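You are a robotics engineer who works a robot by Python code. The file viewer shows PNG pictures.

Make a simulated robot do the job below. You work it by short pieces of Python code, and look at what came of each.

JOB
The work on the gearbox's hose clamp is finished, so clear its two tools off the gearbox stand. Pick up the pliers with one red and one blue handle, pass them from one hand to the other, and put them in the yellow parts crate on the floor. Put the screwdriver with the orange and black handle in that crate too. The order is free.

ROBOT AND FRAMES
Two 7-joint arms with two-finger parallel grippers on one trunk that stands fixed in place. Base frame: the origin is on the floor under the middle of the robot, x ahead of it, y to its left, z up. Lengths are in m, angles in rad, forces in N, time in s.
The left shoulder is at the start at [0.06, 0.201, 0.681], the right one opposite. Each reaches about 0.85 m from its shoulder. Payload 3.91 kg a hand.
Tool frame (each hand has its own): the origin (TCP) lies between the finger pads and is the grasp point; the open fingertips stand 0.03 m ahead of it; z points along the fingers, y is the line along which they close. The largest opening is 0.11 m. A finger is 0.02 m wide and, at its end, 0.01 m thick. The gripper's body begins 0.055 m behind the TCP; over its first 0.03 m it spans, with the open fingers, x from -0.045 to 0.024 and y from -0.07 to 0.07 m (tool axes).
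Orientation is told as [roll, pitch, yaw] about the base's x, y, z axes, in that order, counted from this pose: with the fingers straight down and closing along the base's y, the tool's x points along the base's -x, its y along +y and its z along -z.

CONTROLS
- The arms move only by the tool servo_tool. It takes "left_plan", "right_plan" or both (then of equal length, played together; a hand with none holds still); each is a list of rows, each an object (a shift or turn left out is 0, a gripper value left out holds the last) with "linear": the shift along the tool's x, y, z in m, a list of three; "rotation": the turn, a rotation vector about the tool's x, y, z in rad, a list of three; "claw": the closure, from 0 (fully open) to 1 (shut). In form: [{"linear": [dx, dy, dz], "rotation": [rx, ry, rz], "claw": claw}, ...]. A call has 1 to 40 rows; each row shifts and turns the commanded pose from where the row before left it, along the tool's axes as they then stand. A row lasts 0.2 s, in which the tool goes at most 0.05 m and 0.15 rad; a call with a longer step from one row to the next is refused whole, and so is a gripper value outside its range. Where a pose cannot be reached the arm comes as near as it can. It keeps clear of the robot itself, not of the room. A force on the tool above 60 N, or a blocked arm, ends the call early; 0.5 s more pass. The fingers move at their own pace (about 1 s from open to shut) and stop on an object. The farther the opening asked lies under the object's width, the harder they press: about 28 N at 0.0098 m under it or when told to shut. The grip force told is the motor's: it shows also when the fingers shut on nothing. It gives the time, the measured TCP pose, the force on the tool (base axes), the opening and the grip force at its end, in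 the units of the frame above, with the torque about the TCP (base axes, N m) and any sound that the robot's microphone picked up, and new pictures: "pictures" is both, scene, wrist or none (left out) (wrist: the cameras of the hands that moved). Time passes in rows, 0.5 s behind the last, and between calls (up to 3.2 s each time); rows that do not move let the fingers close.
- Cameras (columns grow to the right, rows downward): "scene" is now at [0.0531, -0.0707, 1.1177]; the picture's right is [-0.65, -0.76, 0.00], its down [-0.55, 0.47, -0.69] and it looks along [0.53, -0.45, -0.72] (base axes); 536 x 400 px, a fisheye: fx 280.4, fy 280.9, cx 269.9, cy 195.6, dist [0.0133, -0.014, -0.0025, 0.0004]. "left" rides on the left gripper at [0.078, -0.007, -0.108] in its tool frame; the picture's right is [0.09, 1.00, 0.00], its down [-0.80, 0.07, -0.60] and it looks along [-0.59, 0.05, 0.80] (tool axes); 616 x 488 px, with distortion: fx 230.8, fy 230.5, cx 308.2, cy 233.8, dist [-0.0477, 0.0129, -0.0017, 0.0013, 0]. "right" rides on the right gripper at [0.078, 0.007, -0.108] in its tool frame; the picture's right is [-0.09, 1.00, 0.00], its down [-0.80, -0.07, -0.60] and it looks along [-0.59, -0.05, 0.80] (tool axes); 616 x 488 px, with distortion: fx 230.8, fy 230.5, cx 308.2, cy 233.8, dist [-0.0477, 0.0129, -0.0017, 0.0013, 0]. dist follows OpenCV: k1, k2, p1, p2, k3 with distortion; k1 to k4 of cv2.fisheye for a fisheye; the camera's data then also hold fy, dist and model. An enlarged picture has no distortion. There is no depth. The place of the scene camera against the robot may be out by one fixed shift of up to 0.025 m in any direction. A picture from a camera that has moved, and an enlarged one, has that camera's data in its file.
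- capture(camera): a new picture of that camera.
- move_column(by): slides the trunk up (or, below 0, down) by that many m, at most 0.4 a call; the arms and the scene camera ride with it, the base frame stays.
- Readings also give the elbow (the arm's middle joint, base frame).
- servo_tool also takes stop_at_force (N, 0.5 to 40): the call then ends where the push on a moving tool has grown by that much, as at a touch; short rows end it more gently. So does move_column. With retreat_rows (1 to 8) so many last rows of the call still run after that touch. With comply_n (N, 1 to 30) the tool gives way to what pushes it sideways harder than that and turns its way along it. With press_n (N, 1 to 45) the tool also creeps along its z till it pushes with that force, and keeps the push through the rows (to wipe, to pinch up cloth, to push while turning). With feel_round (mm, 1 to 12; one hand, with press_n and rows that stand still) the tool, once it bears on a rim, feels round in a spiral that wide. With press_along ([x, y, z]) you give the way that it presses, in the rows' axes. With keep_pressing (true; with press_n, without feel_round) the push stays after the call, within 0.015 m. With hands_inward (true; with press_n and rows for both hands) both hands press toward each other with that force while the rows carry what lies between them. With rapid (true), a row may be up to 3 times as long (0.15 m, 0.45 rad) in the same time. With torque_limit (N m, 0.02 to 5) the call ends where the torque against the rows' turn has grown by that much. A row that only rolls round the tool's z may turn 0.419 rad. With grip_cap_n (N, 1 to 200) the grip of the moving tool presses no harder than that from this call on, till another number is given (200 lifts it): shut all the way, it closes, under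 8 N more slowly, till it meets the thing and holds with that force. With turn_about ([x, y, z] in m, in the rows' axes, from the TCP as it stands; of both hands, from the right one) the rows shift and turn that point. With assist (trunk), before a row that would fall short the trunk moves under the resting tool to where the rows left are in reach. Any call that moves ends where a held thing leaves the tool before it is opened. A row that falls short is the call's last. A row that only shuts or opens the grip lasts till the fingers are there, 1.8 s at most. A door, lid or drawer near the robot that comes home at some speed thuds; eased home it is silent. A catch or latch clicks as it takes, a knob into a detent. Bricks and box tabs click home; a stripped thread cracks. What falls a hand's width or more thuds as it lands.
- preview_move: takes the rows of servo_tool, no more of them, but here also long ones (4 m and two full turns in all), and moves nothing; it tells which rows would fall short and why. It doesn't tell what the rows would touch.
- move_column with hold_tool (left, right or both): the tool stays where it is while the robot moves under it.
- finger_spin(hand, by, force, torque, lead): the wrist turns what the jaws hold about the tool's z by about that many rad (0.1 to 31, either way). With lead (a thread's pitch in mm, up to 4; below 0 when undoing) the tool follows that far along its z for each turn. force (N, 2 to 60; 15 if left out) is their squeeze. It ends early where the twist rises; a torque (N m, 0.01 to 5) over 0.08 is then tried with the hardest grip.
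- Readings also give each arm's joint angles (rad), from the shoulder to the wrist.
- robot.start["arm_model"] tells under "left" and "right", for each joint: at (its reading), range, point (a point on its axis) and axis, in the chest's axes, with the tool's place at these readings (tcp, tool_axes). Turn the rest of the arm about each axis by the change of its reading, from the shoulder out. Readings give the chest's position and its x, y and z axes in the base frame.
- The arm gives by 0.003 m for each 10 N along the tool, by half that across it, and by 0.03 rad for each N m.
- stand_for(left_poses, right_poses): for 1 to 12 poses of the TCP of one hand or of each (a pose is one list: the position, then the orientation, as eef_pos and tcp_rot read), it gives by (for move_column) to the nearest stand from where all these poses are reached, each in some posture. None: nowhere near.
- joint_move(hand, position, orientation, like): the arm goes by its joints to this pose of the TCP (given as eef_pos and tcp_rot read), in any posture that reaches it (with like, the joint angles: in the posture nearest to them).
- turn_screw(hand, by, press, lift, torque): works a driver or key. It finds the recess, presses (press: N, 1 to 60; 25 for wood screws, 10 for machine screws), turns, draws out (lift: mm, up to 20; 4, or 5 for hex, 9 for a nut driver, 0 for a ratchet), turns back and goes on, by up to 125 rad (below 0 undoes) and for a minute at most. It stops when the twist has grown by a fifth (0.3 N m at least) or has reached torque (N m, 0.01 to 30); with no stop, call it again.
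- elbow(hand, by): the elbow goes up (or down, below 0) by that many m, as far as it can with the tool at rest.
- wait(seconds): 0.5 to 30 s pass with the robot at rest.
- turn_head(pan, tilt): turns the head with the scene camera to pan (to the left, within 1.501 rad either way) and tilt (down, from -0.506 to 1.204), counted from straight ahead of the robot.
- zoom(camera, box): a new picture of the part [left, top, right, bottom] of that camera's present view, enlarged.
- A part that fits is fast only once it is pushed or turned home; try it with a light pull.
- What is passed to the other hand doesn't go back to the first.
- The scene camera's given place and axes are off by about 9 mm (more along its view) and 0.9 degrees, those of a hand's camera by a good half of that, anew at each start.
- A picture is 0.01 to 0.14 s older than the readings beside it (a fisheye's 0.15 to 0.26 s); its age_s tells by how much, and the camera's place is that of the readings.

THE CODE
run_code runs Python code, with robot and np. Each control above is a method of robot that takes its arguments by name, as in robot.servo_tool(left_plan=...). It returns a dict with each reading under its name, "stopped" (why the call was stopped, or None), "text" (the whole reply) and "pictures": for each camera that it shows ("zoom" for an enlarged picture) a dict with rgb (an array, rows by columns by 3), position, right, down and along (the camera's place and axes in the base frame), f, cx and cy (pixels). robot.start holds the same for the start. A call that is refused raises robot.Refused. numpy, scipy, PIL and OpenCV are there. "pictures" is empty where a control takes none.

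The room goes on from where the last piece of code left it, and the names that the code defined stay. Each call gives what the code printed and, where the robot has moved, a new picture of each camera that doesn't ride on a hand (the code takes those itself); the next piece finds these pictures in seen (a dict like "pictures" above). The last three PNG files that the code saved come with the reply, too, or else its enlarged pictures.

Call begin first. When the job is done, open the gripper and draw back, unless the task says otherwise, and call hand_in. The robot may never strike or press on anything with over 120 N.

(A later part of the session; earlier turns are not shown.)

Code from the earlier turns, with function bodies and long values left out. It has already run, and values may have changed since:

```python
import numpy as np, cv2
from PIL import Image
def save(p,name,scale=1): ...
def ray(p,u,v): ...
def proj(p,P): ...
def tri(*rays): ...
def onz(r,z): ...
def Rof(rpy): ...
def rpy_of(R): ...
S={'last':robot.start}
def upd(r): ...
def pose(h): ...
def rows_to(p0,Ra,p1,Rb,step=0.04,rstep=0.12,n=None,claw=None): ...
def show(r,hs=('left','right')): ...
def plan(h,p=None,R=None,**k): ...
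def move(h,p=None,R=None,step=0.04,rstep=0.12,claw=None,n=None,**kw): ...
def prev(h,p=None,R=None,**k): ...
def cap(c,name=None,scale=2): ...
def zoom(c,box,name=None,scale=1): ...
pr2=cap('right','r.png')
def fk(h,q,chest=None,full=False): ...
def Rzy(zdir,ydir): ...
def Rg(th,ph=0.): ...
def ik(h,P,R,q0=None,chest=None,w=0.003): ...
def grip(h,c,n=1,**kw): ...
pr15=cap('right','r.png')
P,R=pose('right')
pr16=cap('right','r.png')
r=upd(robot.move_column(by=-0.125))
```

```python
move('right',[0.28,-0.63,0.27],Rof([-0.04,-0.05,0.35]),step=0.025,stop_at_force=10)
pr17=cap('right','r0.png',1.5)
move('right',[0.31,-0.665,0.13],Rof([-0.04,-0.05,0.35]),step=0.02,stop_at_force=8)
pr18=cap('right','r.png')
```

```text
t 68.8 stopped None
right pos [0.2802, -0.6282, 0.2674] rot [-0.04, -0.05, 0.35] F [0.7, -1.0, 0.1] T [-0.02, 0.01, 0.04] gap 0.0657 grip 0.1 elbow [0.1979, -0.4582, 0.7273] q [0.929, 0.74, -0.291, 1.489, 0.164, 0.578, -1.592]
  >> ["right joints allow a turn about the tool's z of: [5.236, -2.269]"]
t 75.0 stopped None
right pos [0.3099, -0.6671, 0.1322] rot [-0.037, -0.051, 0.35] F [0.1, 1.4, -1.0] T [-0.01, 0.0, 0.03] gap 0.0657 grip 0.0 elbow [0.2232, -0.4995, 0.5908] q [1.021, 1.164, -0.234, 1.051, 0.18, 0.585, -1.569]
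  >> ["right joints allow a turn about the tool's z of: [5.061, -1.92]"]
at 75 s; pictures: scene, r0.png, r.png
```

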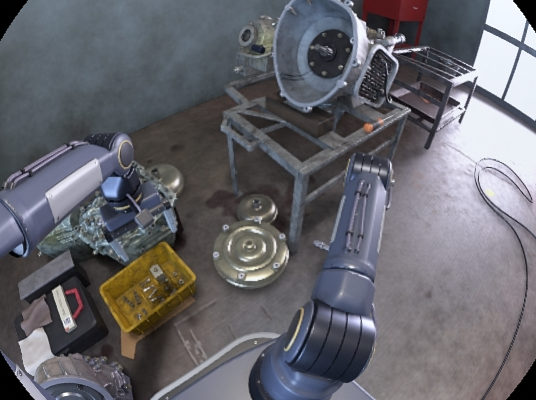

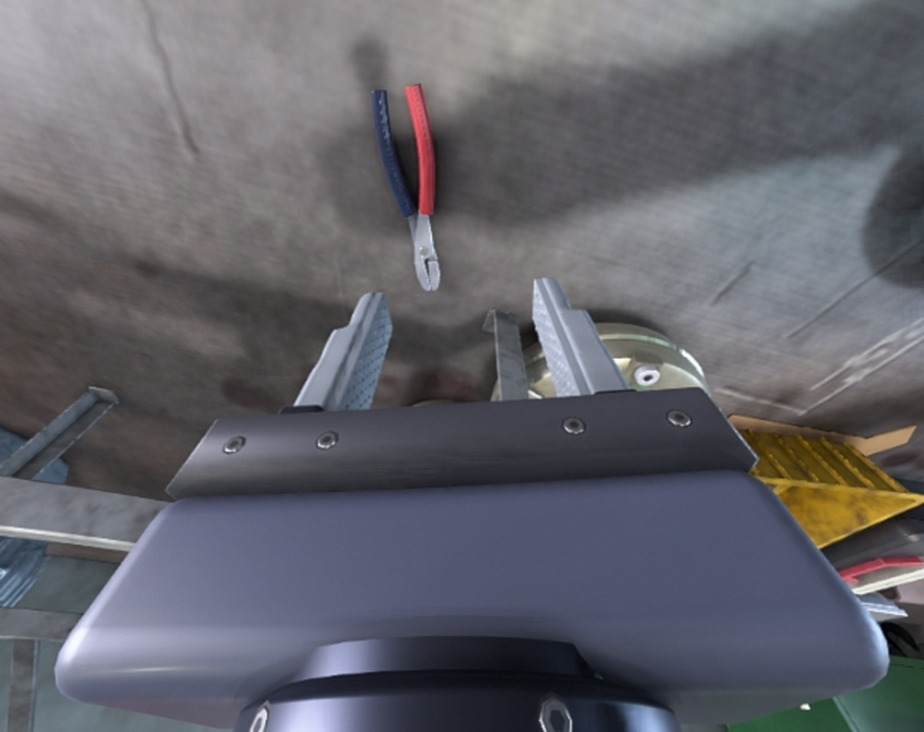

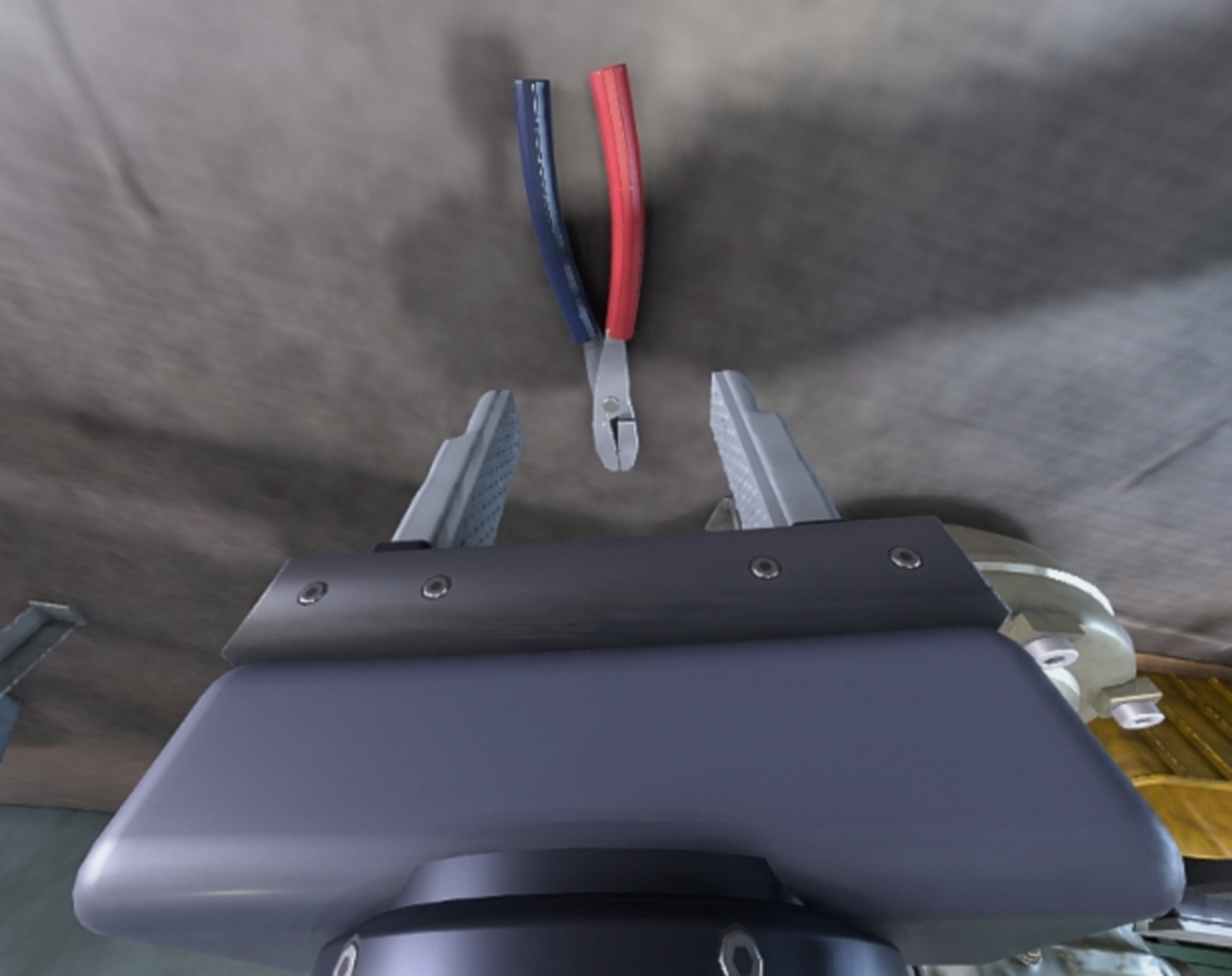

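```python
pts={}
for n,b in [('tip',(618,471)),('pivot',(611,403)),('neck',(604,338)),('blue end',(532,80)),('red end',(608,68))]:
    pts[n]=onz(ray(pr18,b[0]/2,b[1]/2),0.008);print(n,pts[n])
e=(pts['blue end']+pts['red end'])/2; a=pts['tip']-e; print(np.linalg.norm(a),np.arctan2(a[1],a[0])); a/=np.linalg.norm(a)
print([(n,round((p-e)@a,4)) for n,p in pts.items()])
yaw=np.arctan2(a[1],a[0])
N=e+a*((pts['neck']-e)@a+0.013); print(N)
Rf=Rof([-0.03,-0.03,yaw])
Pf=N-0.022*Rf[:,2]
move('right',Pf+[0,0,0.035],Rf,step=0.015,claw=0.55,stop_at_force=6)
pr19=cap('right','r.png'); print(proj(pr19,N)*2)
pz19=zoom('right',[235,130,385,260],'z.png',1.5)
```

```text
tip [ 0.4122 -0.6429  0.008 ]
pivot [ 0.3645 -0.6599  0.008 ]
neck [ 0.3276 -0.6733  0.008 ]
blue end [ 0.233  -0.7256  0.008 ]
red end [ 0.2221 -0.6982  0.008 ]
0.19712083223241525 0.3576128510515686
[('tip', np.float64(0.1971)), ('pivot', np.float64(0.1465)), ('neck', np.float64(0.1072)), ('blue end', np.float64(0.0003)), ('red end', np.float64(-0.0003))]
[ 0.3401754  -0.66981415  0.008     ]
t 79.0 stopped None
right pos [0.3396, -0.6697, 0.0637] rot [-0.034, -0.028, 0.354] F [-0.2, 0.0, 0.2] T [0.02, 0.03, 0.02] gap 0.0495 grip 0.0 elbow [0.2423, -0.482, 0.506] q [0.993, 1.417, -0.309, 0.73, 0.218, 0.667, -1.499]
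  >> ["right joints allow a turn about the tool's z of: [4.712, -1.745]"]
[620.92395398 376.18905814]
at 79 s; pictures: scene, r.png, z.png
```

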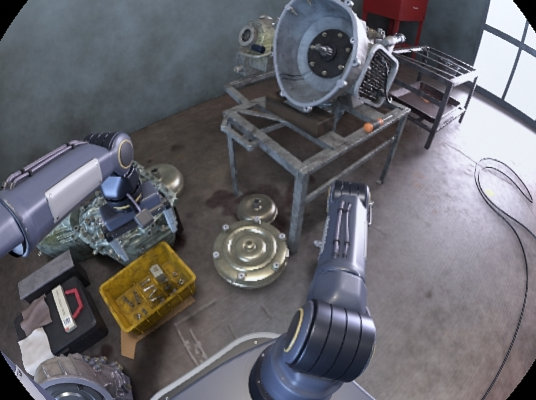

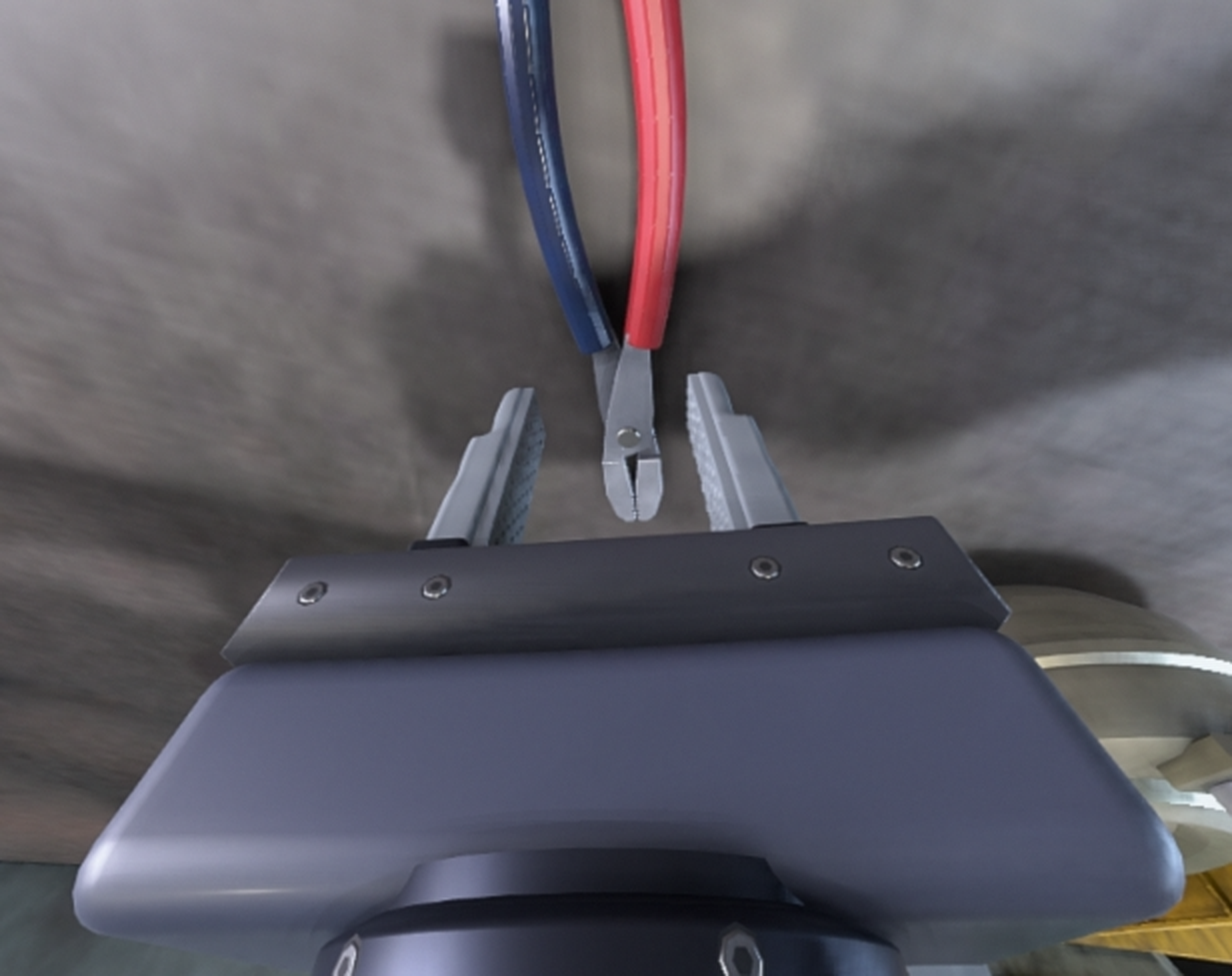

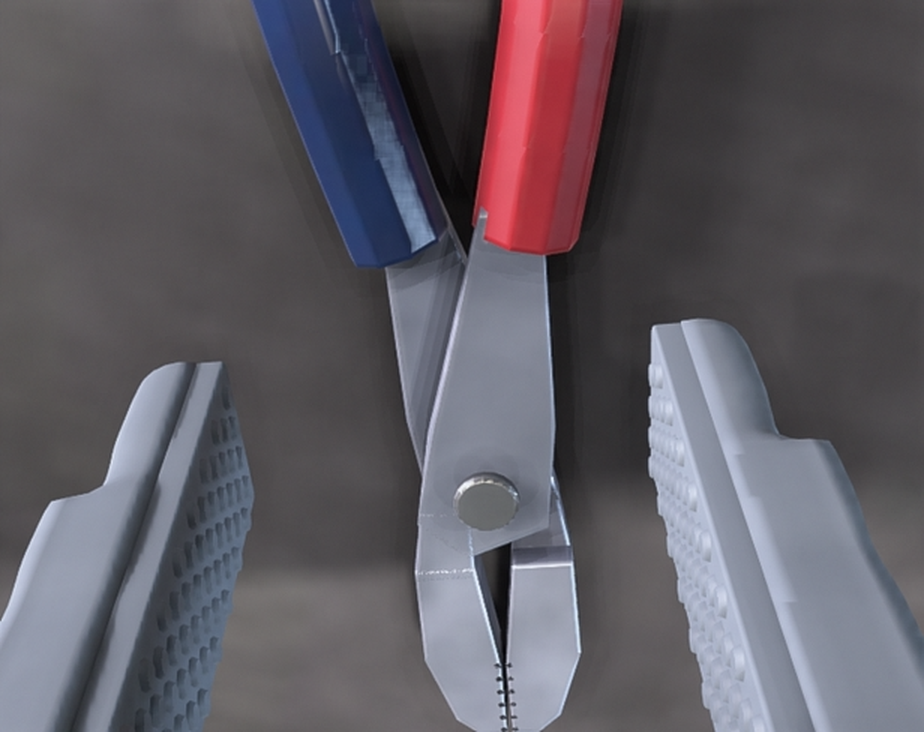

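```python
Rf=Rof([-0.01,-0.01,yaw])
Pf=np.array([N[0],N[1],0])+a*0.001
move('right',[Pf[0],Pf[1],0.042],Rf,step=0.008,stop_at_force=4)
move('right',[Pf[0],Pf[1],0.026],Rf,step=0.0015,stop_at_force=3)
pr20=cap('right')
pz20=zoom('right',[235,130,385,260],'z.png',1.5)
```

```text
t 80.4 stopped None
right pos [0.3424, -0.6699, 0.0404] rot [-0.004, -0.008, 0.362] F [0.0, -0.1, -0.3] T [0.01, 0.03, -0.01] gap 0.0495 grip 0.1 elbow [0.2398, -0.4744, 0.4716] q [1.011, 1.525, -0.325, 0.557, 0.204, 0.764, -1.468]
  >> ["right joints allow a turn about the tool's z of: [4.712, -1.745]"]
t 83.2 stopped stopped in row 10 (right hand): the force on the tool changed by as much as was asked; the commanded pose now lies on the row's line, as far along as the tool got
right pos [0.3398, -0.6694, 0.0296] rot [-0.009, -0.012, 0.355] F [-0.2, 0.3, 1.3] T [0.06, 0.02, 0.0] gap 0.0499 grip 0.1 elbow [0.2353, -0.4764, 0.4611] q [1.025, 1.564, -0.323, 0.506, 0.204, 0.768, -1.461]
  >> ["right joints allow a turn about the tool's z of: [4.538, -1.745]", "stopped in row 10 (right hand): the force on the tool changed by as much as was asked; the commanded pose now lies on the row's line, as far along as the tool got"]
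at 83 s; pictures: scene, z.png
```

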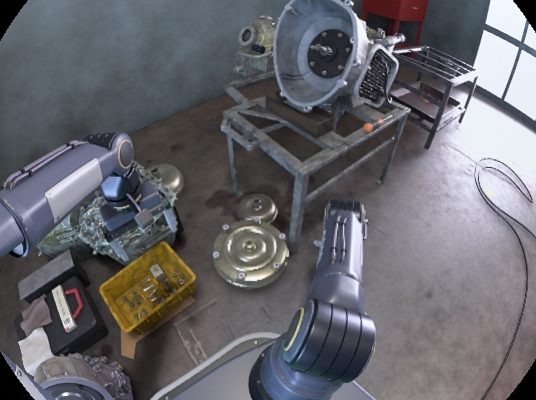

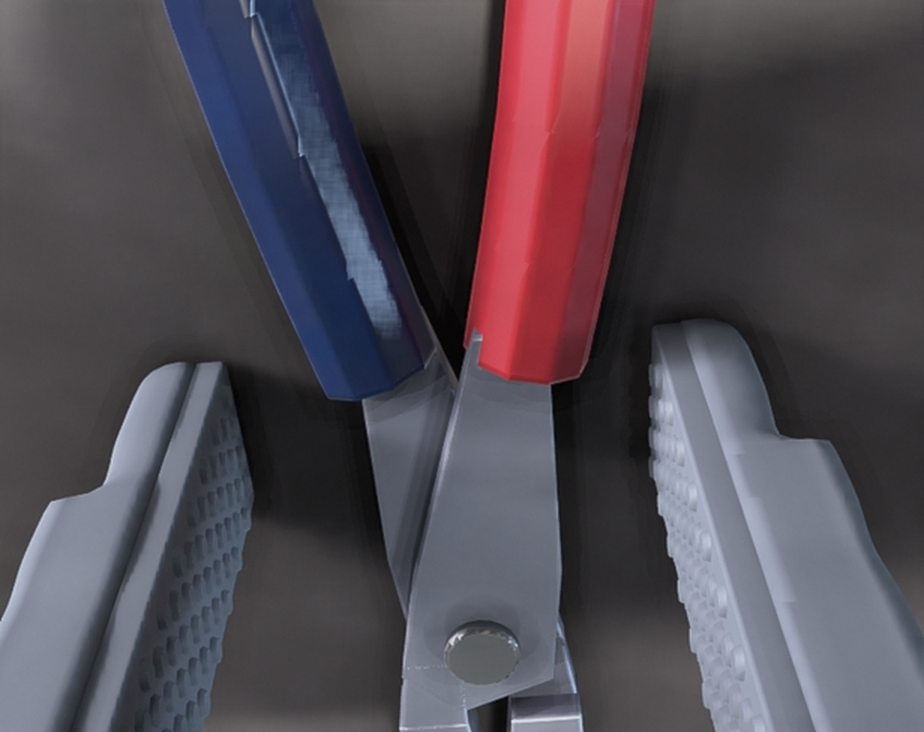

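```python
P,R=pose('right')
move('right',P+[0,0,0.002],R)
P2=P+a*0.0045+[0,0,0.0012]
move('right',P2,Rf,step=0.002)
move('right',[P2[0],P2[1],0.0306],Rf,step=0.002)
grip('right',0.72)
grip('right',1.0,n=3,grip_cap_n=7)
grip('right',1.0,n=4,grip_cap_n=200)
pz21=zoom('right',[235,130,385,260],'z.png',1.5)
pr21=cap('right')
```

```text
t 83.8 stopped None
right pos [0.3399, -0.6688, 0.0316] rot [-0.011, -0.014, 0.354] F [0.0, 1.2, 0.3] T [-0.02, -0.04, -0.02] gap 0.0495 grip 0.1 elbow [0.2359, -0.4753, 0.4638] q [1.021, 1.552, -0.321, 0.531, 0.204, 0.754, -1.463]
  >> ["right joints allow a turn about the tool's z of: [4.712, -1.745]"]
t 84.6 stopped None
right pos [0.3428, -0.6676, 0.0312] rot [-0.011, -0.007, 0.365] F [0.4, 0.2, -1.0] T [0.02, 0.0, 0.04] gap 0.0495 grip 0.0 elbow [0.2402, -0.4721, 0.4589] q [1.014, 1.562, -0.33, 0.511, 0.197, 0.764, -1.452]
  >> ["right joints allow a turn about the tool's z of: [4.538, -1.745]"]
t 85.1 stopped None
right pos [0.3452, -0.6678, 0.0302] rot [-0.011, -0.003, 0.354] F [-0.8, 1.1, 1.4] T [0.08, 0.04, -0.05] gap 0.0498 grip 0.5 elbow [0.239, -0.4718, 0.4579] q [1.012, 1.571, -0.333, 0.492, 0.197, 0.775, -1.438]
  >> ["right joints allow a turn about the tool's z of: [4.538, -1.745]"]
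t 85.8 stopped None
right pos [0.3453, -0.668, 0.0301] rot [-0.008, -0.01, 0.355] F [-0.1, -0.5, 1.6] T [0.04, 0.04, 0.01] gap 0.0305 grip 0.0 elbow [0.2408, -0.47, 0.4585] q [1.018, 1.573, -0.33, 0.489, 0.199, 0.78, -1.442]
  >> ["right joints allow a turn about the tool's z of: [4.538, -1.745]"]
t 87.6 stopped None
right pos [0.3454, -0.6676, 0.03] rot [-0.006, -0.009, 0.351] F [0.1, -0.2, 0.0] T [0.03, 0.04, 0.02] gap 0.022 grip 7.7 elbow [0.239, -0.4712, 0.4559] q [1.018, 1.574, -0.328, 0.483, 0.199, 0.785, -1.442]
  >> ["right joints allow a turn about the tool's z of: [4.538, -1.745]"]
t 88.5 stopped None
right pos [0.3453, -0.6675, 0.03] rot [-0.006, -0.01, 0.351] F [-0.3, 1.1, 1.6] T [0.02, 0.02, -0.02] gap 0.0214 grip 26.3 elbow [0.239, -0.4712, 0.4559] q [1.018, 1.573, -0.326, 0.487, 0.201, 0.782, -1.442]
  >> ["right joints allow a turn about the tool's z of: [4.538, -1.745]"]
at 89 s; pictures: scene, z.png
```

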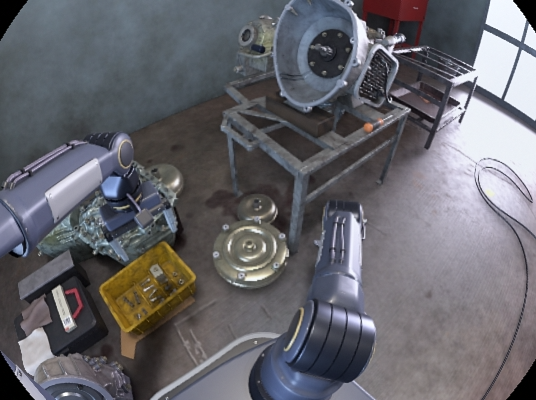

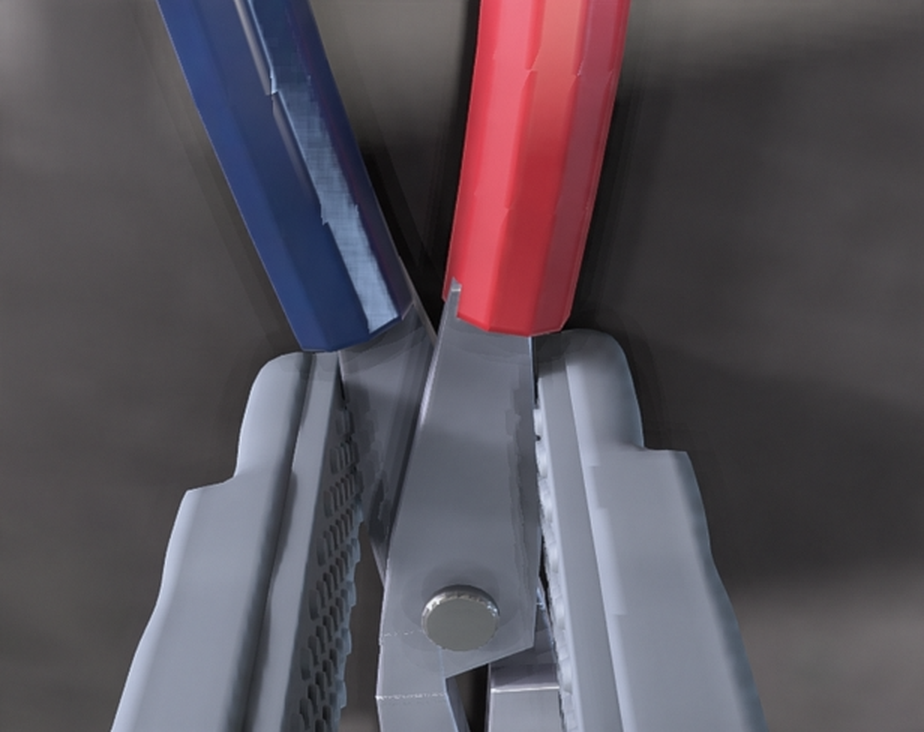

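```python
P,R=pose('right'); Pgrasp,Rgrasp=P.copy(),R.copy()
move('right',P+[0,0,0.015],R,step=0.002)
pr22=cap('right')
r=upd(robot.wait(seconds=4));show(r,('right',))
pr23=cap('right')
Image.fromarray(np.hstack([p['rgb'][:280,200:420] for p in (pr21,pr22,pr23)])).resize((1320,560),Image.LANCZOS).save('cmp.png')
pz23=zoom('right',[235,130,385,260],'z.png',1.5)
```

```text
t 90.4 stopped None
right pos [0.346, -0.6672, 0.0463] rot [-0.01, -0.011, 0.352] F [0.0, -0.2, -2.8] T [0.05, -0.11, 0.0] gap 0.0214 grip 27.1 elbow [0.2423, -0.4741, 0.4791] q [0.998, 1.508, -0.323, 0.585, 0.199, 0.747, -1.45]
  >> ["right joints allow a turn about the tool's z of: [4.712, -1.745]"]
t 94.4 stopped None
right pos [0.3455, -0.6675, 0.046] rot [-0.01, -0.011, 0.352] F [0.8, 0.5, -2.8] T [0.06, -0.14, -0.02] gap 0.0214 grip 26.7 elbow [0.2416, -0.4749, 0.4799] q [1.0, 1.508, -0.323, 0.583, 0.199, 0.749, -1.45]
at 94 s; pictures: scene, cmp.png, z.png
```

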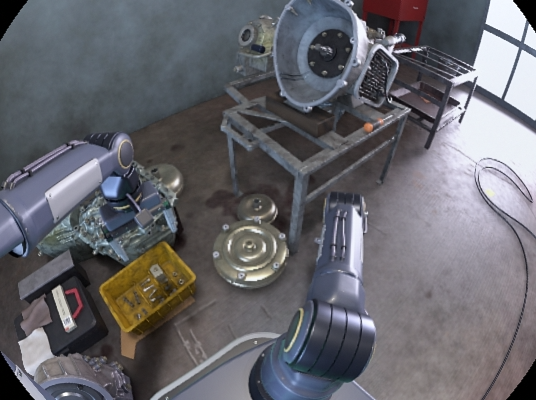

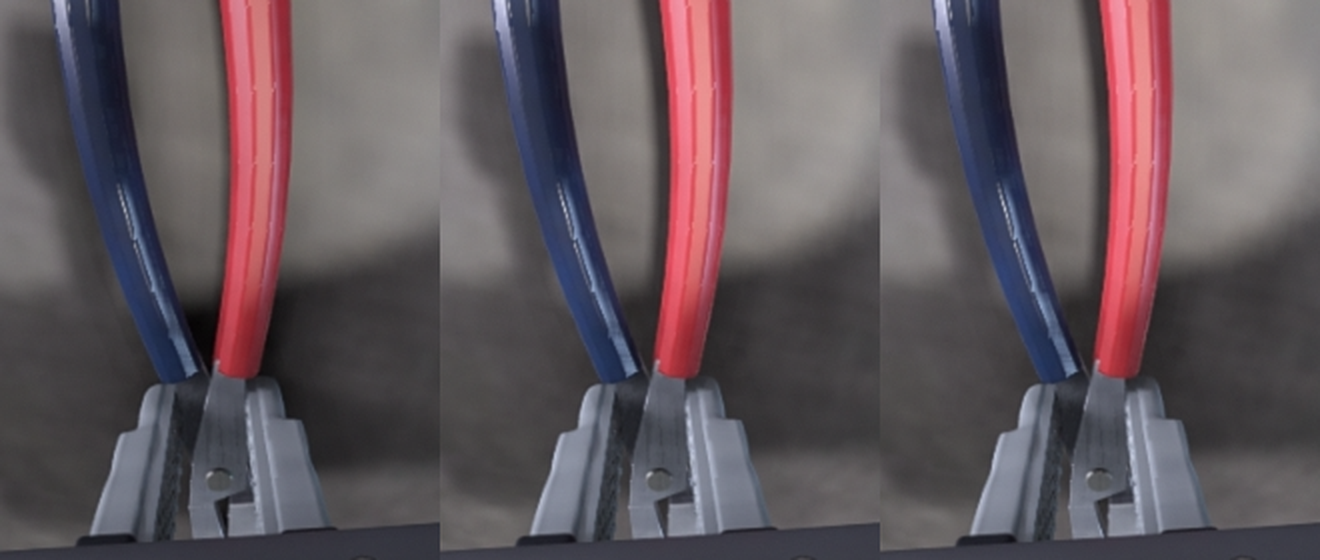

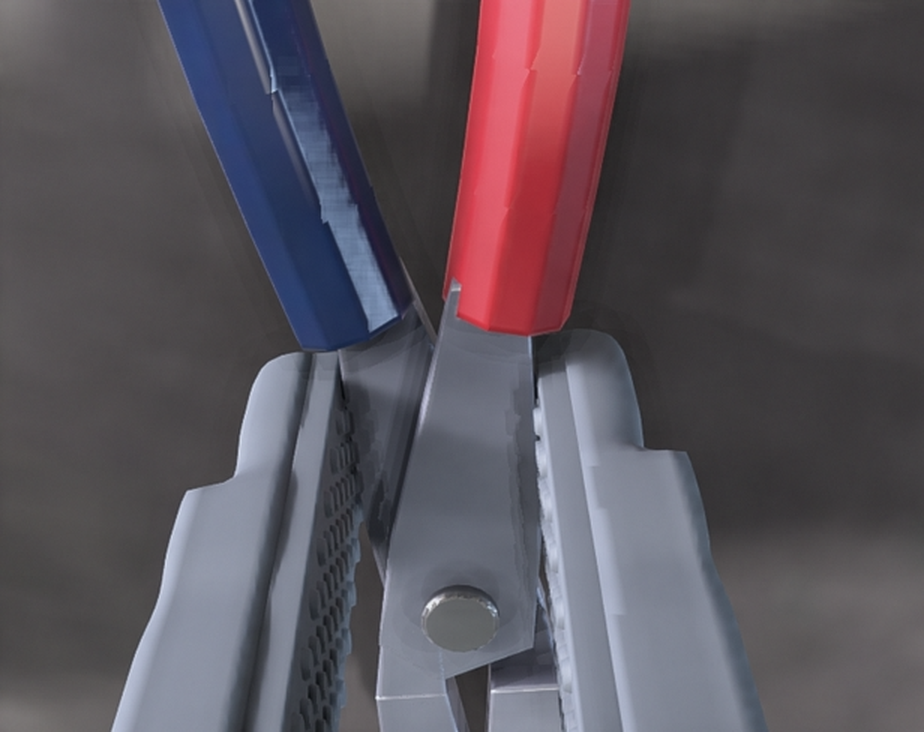

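```python
move('left',[0.55,0.06,0.36],Rof([0,0,0]),step=0.04)
pl1=cap('left'); pz_l1=zoom('left',[170,60,400,270],'z.png',2)
move('left',[0.56,-0.06,0.36],Rof([0,0,0]),step=0.04)
pl2=cap('left'); pz_l2=zoom('left',[220,60,450,270],'z2.png',2)
```

```text
t 96.8 stopped None
left pos [0.548, 0.0612, 0.3586] rot [0.003, 0.001, -0.002] F [0.2, -0.1, -0.2] T [0.03, -0.02, 0.03] gap 0.1099 grip 0.0 elbow [0.3297, 0.1702, 0.7605] q [-0.361, 1.011, -0.154, 1.353, -0.265, 0.897, 0.452]
  >> ["left joints allow a turn about the tool's z of: [3.84, -3.316]"]
t 98.1 stopped None
left pos [0.5593, -0.0611, 0.3612] rot [0.003, -0.001, 0.0] F [0.6, 0.1, 0.3] T [0.0, -0.01, -0.01] gap 0.1099 grip 0.0 elbow [0.3332, 0.0914, 0.7248] q [-0.527, 1.213, -0.126, 1.049, -0.223, 1.052, 0.602]
  >> ["left joints allow a turn about the tool's z of: [4.014, -2.793]"]
at 98 s; pictures: scene, z.png, z2.png
```

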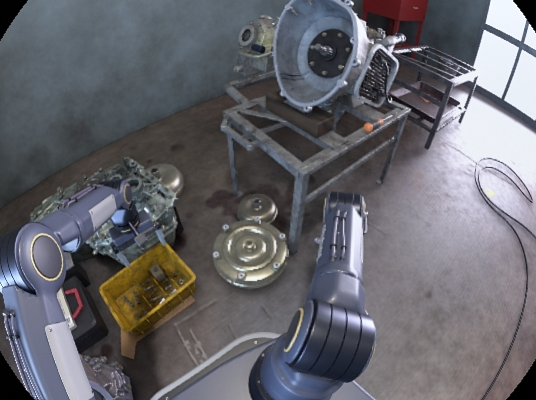

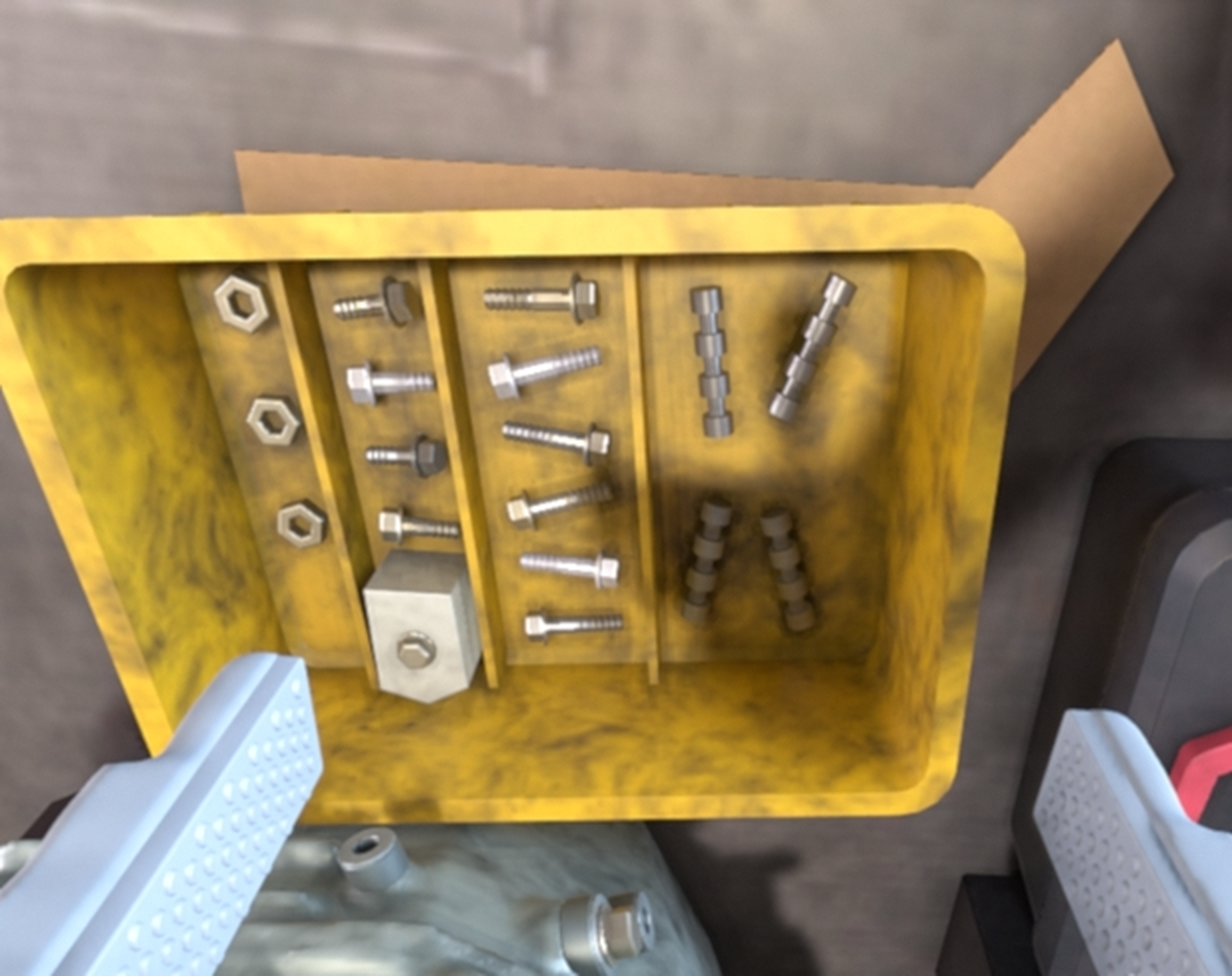

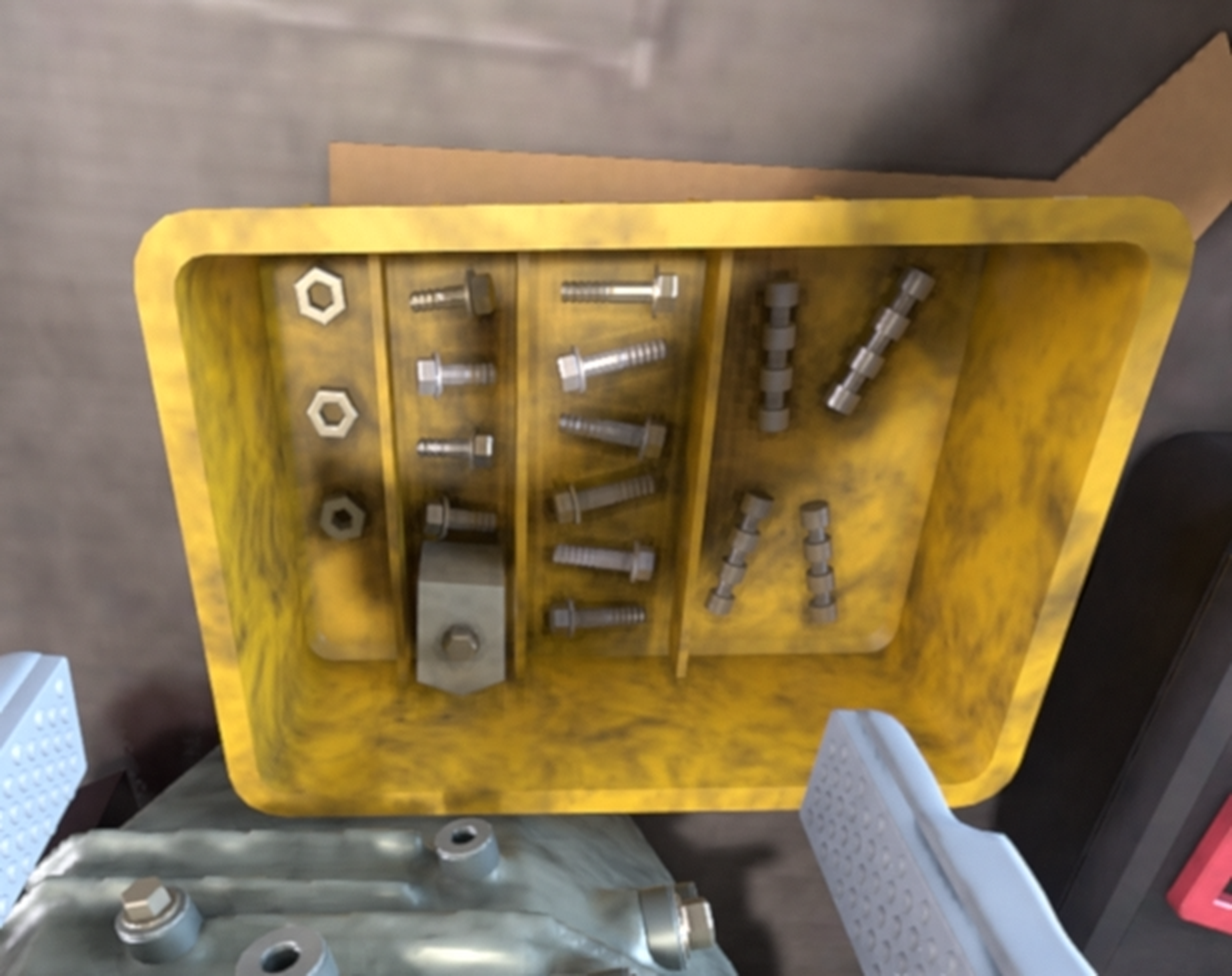

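```python
for n,a_,b in [('rim in near -y',(12,272),(182,263)),('rim in near +y',(975,256),(1142,250)),('div3 far',(653,684),(681,677)),('div2 far',(492,688),(518,680)),('div3 near',(629,260),(726,253)),('div2 near',(424,262),(523,255)),('div1 near',(272,264),(374,257)),('nut1',(241,302),(320,295)),('nut3',(301,523),(342,518)),('block top',(416,651),(460,642)),('block corner',(364,591),(419,583)),('spool',(840,283),(919,277)),('floor far +y',(872,657),(886,650)),('card',(235,151),(330,143)),('gb boss',(365,846),(463,836)),('rim in far+y',(920,790),(985,780))]:
    print(n,tri(ray(pz_l1,a_[0]/2,a_[1]/2),ray(pz_l2,b[0]/2,b[1]/2)))
for uv in [(258,780),(600,790)]: print(onz(ray(pz_l2,uv[0]/2,uv[1]/2),0.125))
print('floor -y',onz(ray(pz_l2,272/2,265/2),0.008),onz(ray(pz_l2,312/2,650/2),0.008),'+y',onz(ray(pz_l2,980/2,255/2),0.008))
```

```text
rim in near -y (array([ 0.5446, -0.1563,  0.1166]), [0.0001, 0.0001])
rim in near +y (array([0.5154, 0.1344, 0.1126]), [0.0003, 0.0003])
div3 far (array([0.7121, 0.0416, 0.0429]), [0.0, 0.0])
div2 far (array([ 0.7219, -0.0336,  0.0406]), [0.0002, 0.0002])
div3 near (array([0.5374, 0.0243, 0.0375]), [0.0002, 0.0002])
div2 near (array([ 0.5443, -0.0504,  0.0404]), [0.0002, 0.0002])
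div1 near (array([ 0.5491, -0.1046,  0.0445]), [0.0003, 0.0003])
nut1 (array([ 0.5679, -0.1272,  0.0223]), [0.0003, 0.0003])
nut3 (array([ 0.6579, -0.1185,  0.02  ]), [0.0006, 0.0006])
block top (array([ 0.6954, -0.0623,  0.0584]), [0.0003, 0.0003])
block corner (array([ 0.6688, -0.0816,  0.0588]), [0.0, 0.0])
spool (array([0.5413, 0.1054, 0.0183]), [0.0003, 0.0003])
floor far +y (array([0.7057, 0.1474, 0.0107]), [0.0001, 0.0001])
card (array([ 0.5182, -0.1247,  0.0103]), [0.0001, 0.0001])
gb boss (array([ 0.7177, -0.057 ,  0.1674]), [0.0002, 0.0002])
rim in far+y (array([0.7064, 0.1545, 0.1212]), [0.0006, 0.0006])
[ 0.7294 -0.1398  0.125 ]
[ 0.722  -0.0019  0.125 ]
floor -y [ 0.5617 -0.148   0.008 ] [ 0.7323 -0.1343  0.008 ] +y [0.5331 0.1308 0.008 ]
at 98 s; pictures: none, as the robot has not moved
```

```python
move('left',[0.46,0.14,0.50],Rof([0,0,0]),step=0.04)
def chk():
    r=S['last']; assert r['stopped'] is None and r['right_finger_gap']>0.018, 'stop'
move('right',[0.27,-0.63,0.12],Rof([0,0,0.35]),step=0.012);chk()
move('right',[0.26,-0.56,0.42],Rof([0,0,0.2]),step=0.02);chk()
move('right',[0.29,-0.40,0.46],Rof([0,0,0.0]),step=0.02);chk()
move('right',[0.44,-0.14,0.46],Rof([0,0,0.0]),step=0.02);chk()
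pr24=cap('right')
Image.fromarray(np.hstack([p['rgb'][:280,200:420] for p in (pr23,pr24)])).resize((880,560),Image.LANCZOS).save('cmp.png')
r=upd(robot.turn_head(pan=-0.15,tilt=0.95))
```

```text
t 100.1 stopped None
left pos [0.4602, 0.1413, 0.4987] rot [-0.001, -0.002, 0.002] F [-1.1, 0.5, -0.7] T [0.01, 0.03, 0.01] gap 0.1099 grip 0.1 elbow [0.2069, 0.2452, 0.8543] q [-0.405, 0.49, -0.192, 1.698, -0.286, 1.058, 0.386]
  >> ["left joints allow a turn about the tool's z of: [3.84, -3.665]"]
t 102.6 stopped None
right pos [0.2705, -0.6276, 0.1199] rot [0.0, 0.0, 0.351] F [0.4, 0.3, -2.8] T [0.02, -0.1, -0.01] gap 0.0217 grip 26.8 elbow [0.2224, -0.4936, 0.6025] q [1.007, 1.124, -0.271, 1.248, 0.185, 0.473, -1.592]
  >> ["right joints allow a turn about the tool's z of: [5.061, -2.094]"]
t 106.3 stopped None
right pos [0.2589, -0.5612, 0.4204] rot [0.001, -0.003, 0.198] F [0.8, 0.1, -2.4] T [0.01, -0.1, -0.01] gap 0.0217 grip 27.0 elbow [0.1434, -0.3619, 0.8425] q [0.572, 0.3, -0.534, 1.751, -0.019, 0.82, -1.25]
  >> ["right joints allow a turn about the tool's z of: [5.061, -1.92]"]
t 108.5 stopped None
right pos [0.2891, -0.4009, 0.4598] rot [-0.005, 0.001, 0.007] F [0.1, 0.4, -2.2] T [0.0, -0.11, -0.02] gap 0.0217 grip 26.9 elbow [0.0684, -0.3165, 0.8702] q [0.127, 0.028, -0.459, 2.107, -0.38, 0.845, -0.361]
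  >> ["right joints allow a turn about the tool's z of: [3.316, -2.618]"]
t 112.2 stopped None
right pos [0.4421, -0.1399, 0.4603] rot [0.007, 0.004, -0.002] F [-0.2, -0.2, -3.1] T [-0.02, -0.1, 0.01] gap 0.0217 grip 26.7 elbow [0.2163, -0.2432, 0.8542] q [-0.391, 0.511, -0.194, 1.812, -0.305, 0.925, 0.419]
  >> ["right joints allow a turn about the tool's z of: [3.665, -3.84]"]
at 114 s; pictures: scene, cmp.png
```

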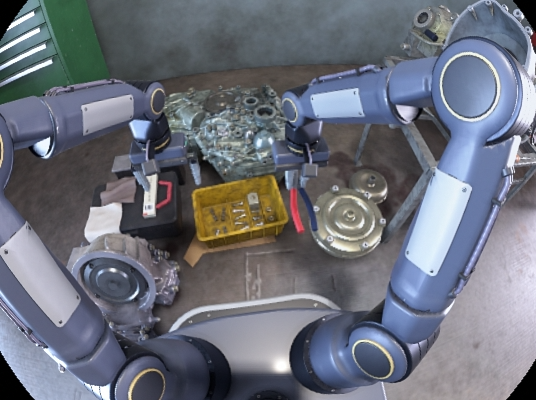

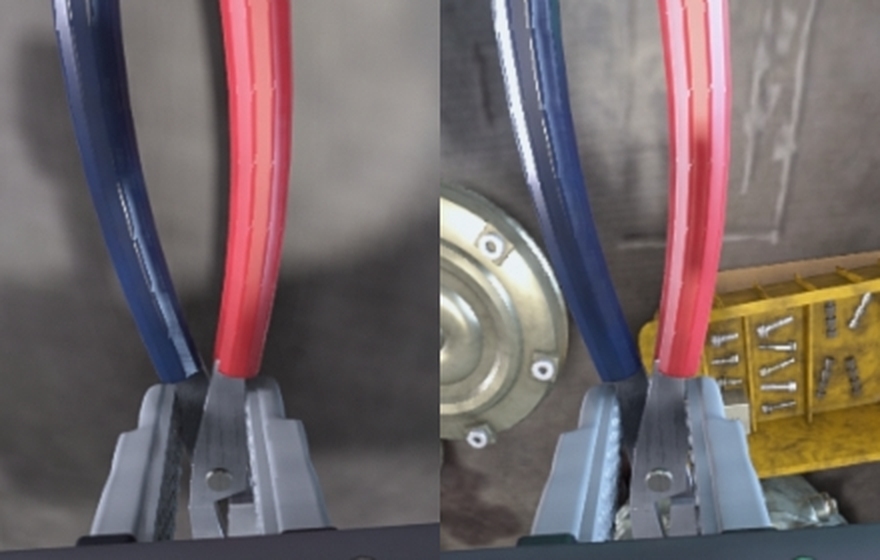

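```python
RL=Rzy([0,-1,0],[0,0,-1]); print(RL)
prev('left',[0.40,0.03,0.44],RL)
move('left',[0.40,0.03,0.44],RL,step=0.03,rstep=0.1,claw=0.6)
prev('left',[0.40,-0.135,0.437],RL)
move('left',[0.40,-0.05,0.437],RL,step=0.02)
pl3=cap('left','l.png')
pzs3=zoom('scene',[200,120,340,250],'z.png',2)
```

```text
[[-1.  0.  0.]
 [-0.  0. -1.]
 [-0. -1.  0.]]
every row is in reach
t 117.7 stopped None
left pos [0.4002, 0.0303, 0.4424] rot [-1.575, 0.003, 0.007] F [0.5, 0.2, 0.6] T [-0.03, 0.0, 0.02] gap 0.0438 grip 0.1 elbow [0.2907, 0.4184, 0.6704] q [0.618, 1.0, 0.503, 1.976, 0.995, 0.941, -1.141]
  >> ["left joints allow a turn about the tool's z of: [3.491, -4.363]"]
every row is in reach
t 119.1 stopped None
left pos [0.4, -0.0515, 0.4369] rot [-1.577, 0.005, 0.0] F [1.1, -0.1, -0.2] T [0.0, -0.03, -0.01] gap 0.0438 grip 0.1 elbow [0.3336, 0.3844, 0.6359] q [0.487, 1.15, 0.599, 1.962, 1.14, 0.742, -1.248]
  >> ["left joints allow a turn about the tool's z of: [3.491, -4.363]"]
at 119 s; pictures: scene, l.png, z.png
```

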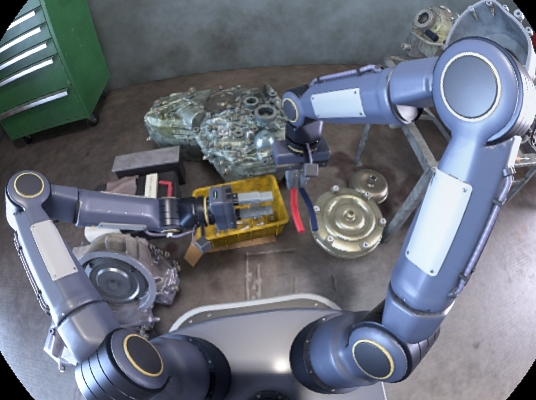

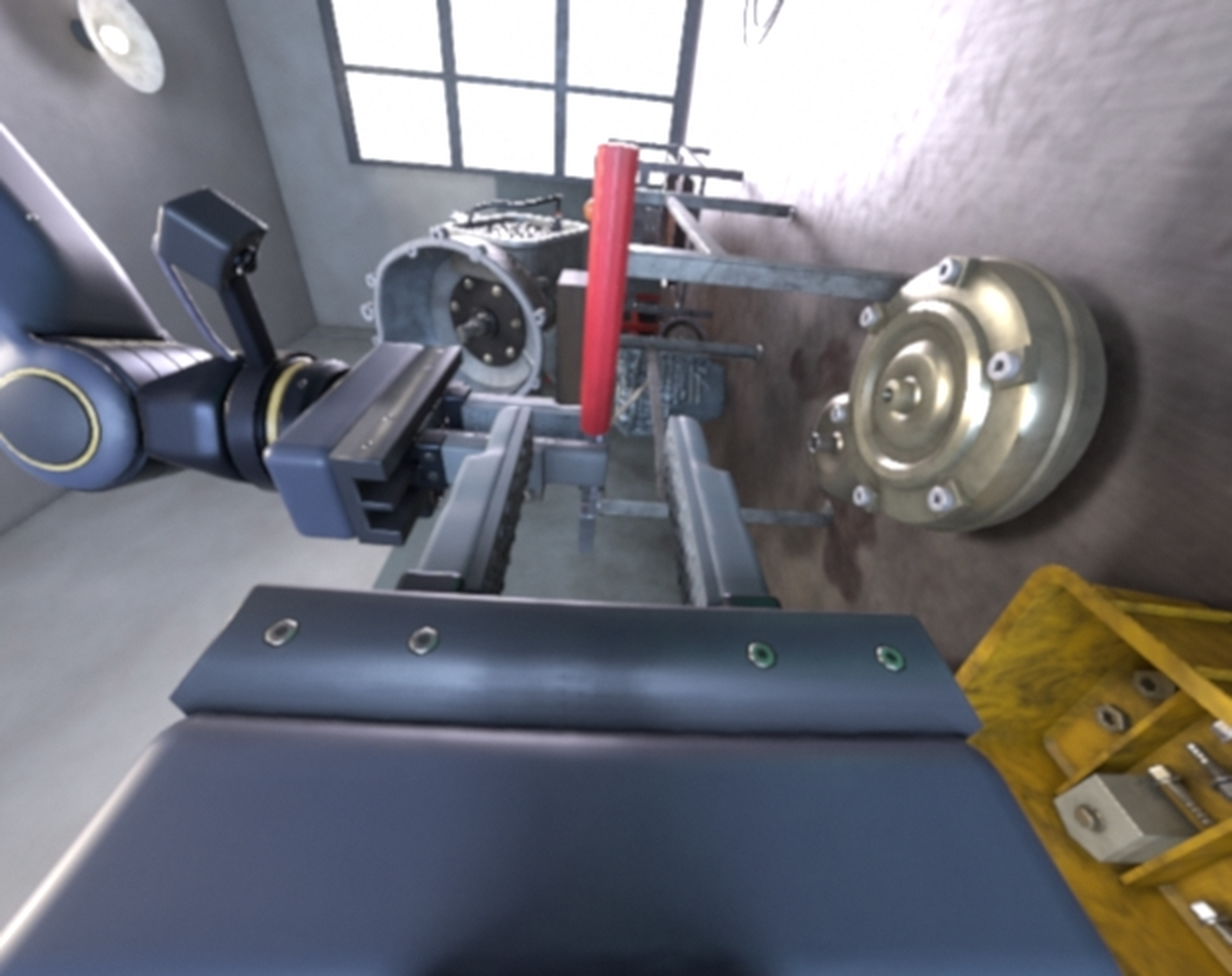

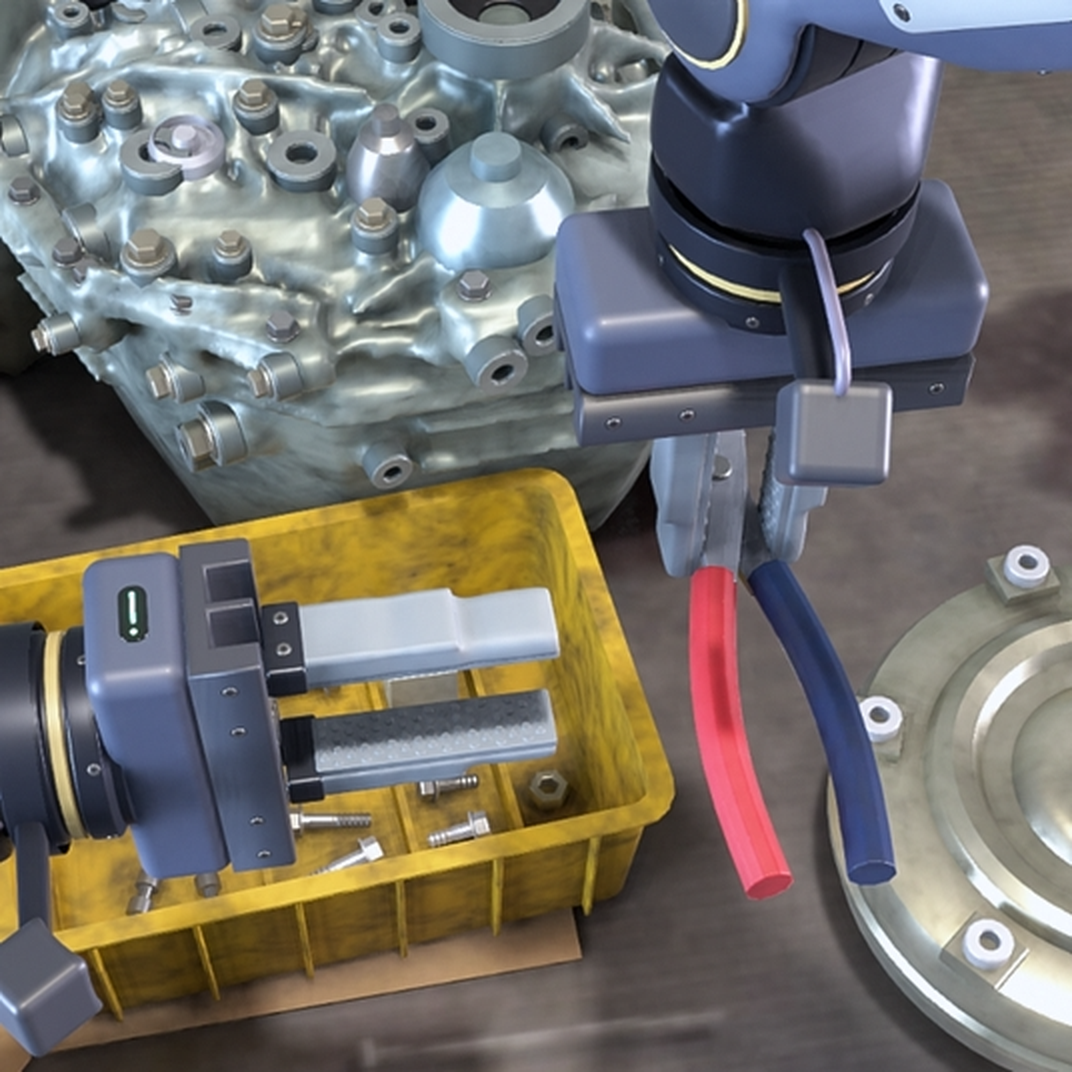

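```python
move('left',[0.400,-0.138,0.4375],RL,step=0.01,stop_at_force=4)
pl4=zoom('left',[220,120,400,300],'l.png',1.5)
pzs4=zoom('scene',[255,160,335,240],'z.png',1.5)
pr25=zoom('right',[200,40,420,260],'r.png',1.5)
```

```text
t 123.0 stopped None
left pos [0.3974, -0.1378, 0.4361] rot [-1.568, -0.005, -0.003] F [0.4, -0.5, -0.4] T [0.0, 0.0, -0.02] gap 0.0438 grip 0.1 elbow [0.3685, 0.3365, 0.5976] q [0.344, 1.318, 0.712, 1.887, 1.307, 0.546, -1.391]
  >> ["left joints allow a turn about the tool's z of: [3.665, -4.363]"]
at 123 s; pictures: scene, l.png, z.png, r.png
```

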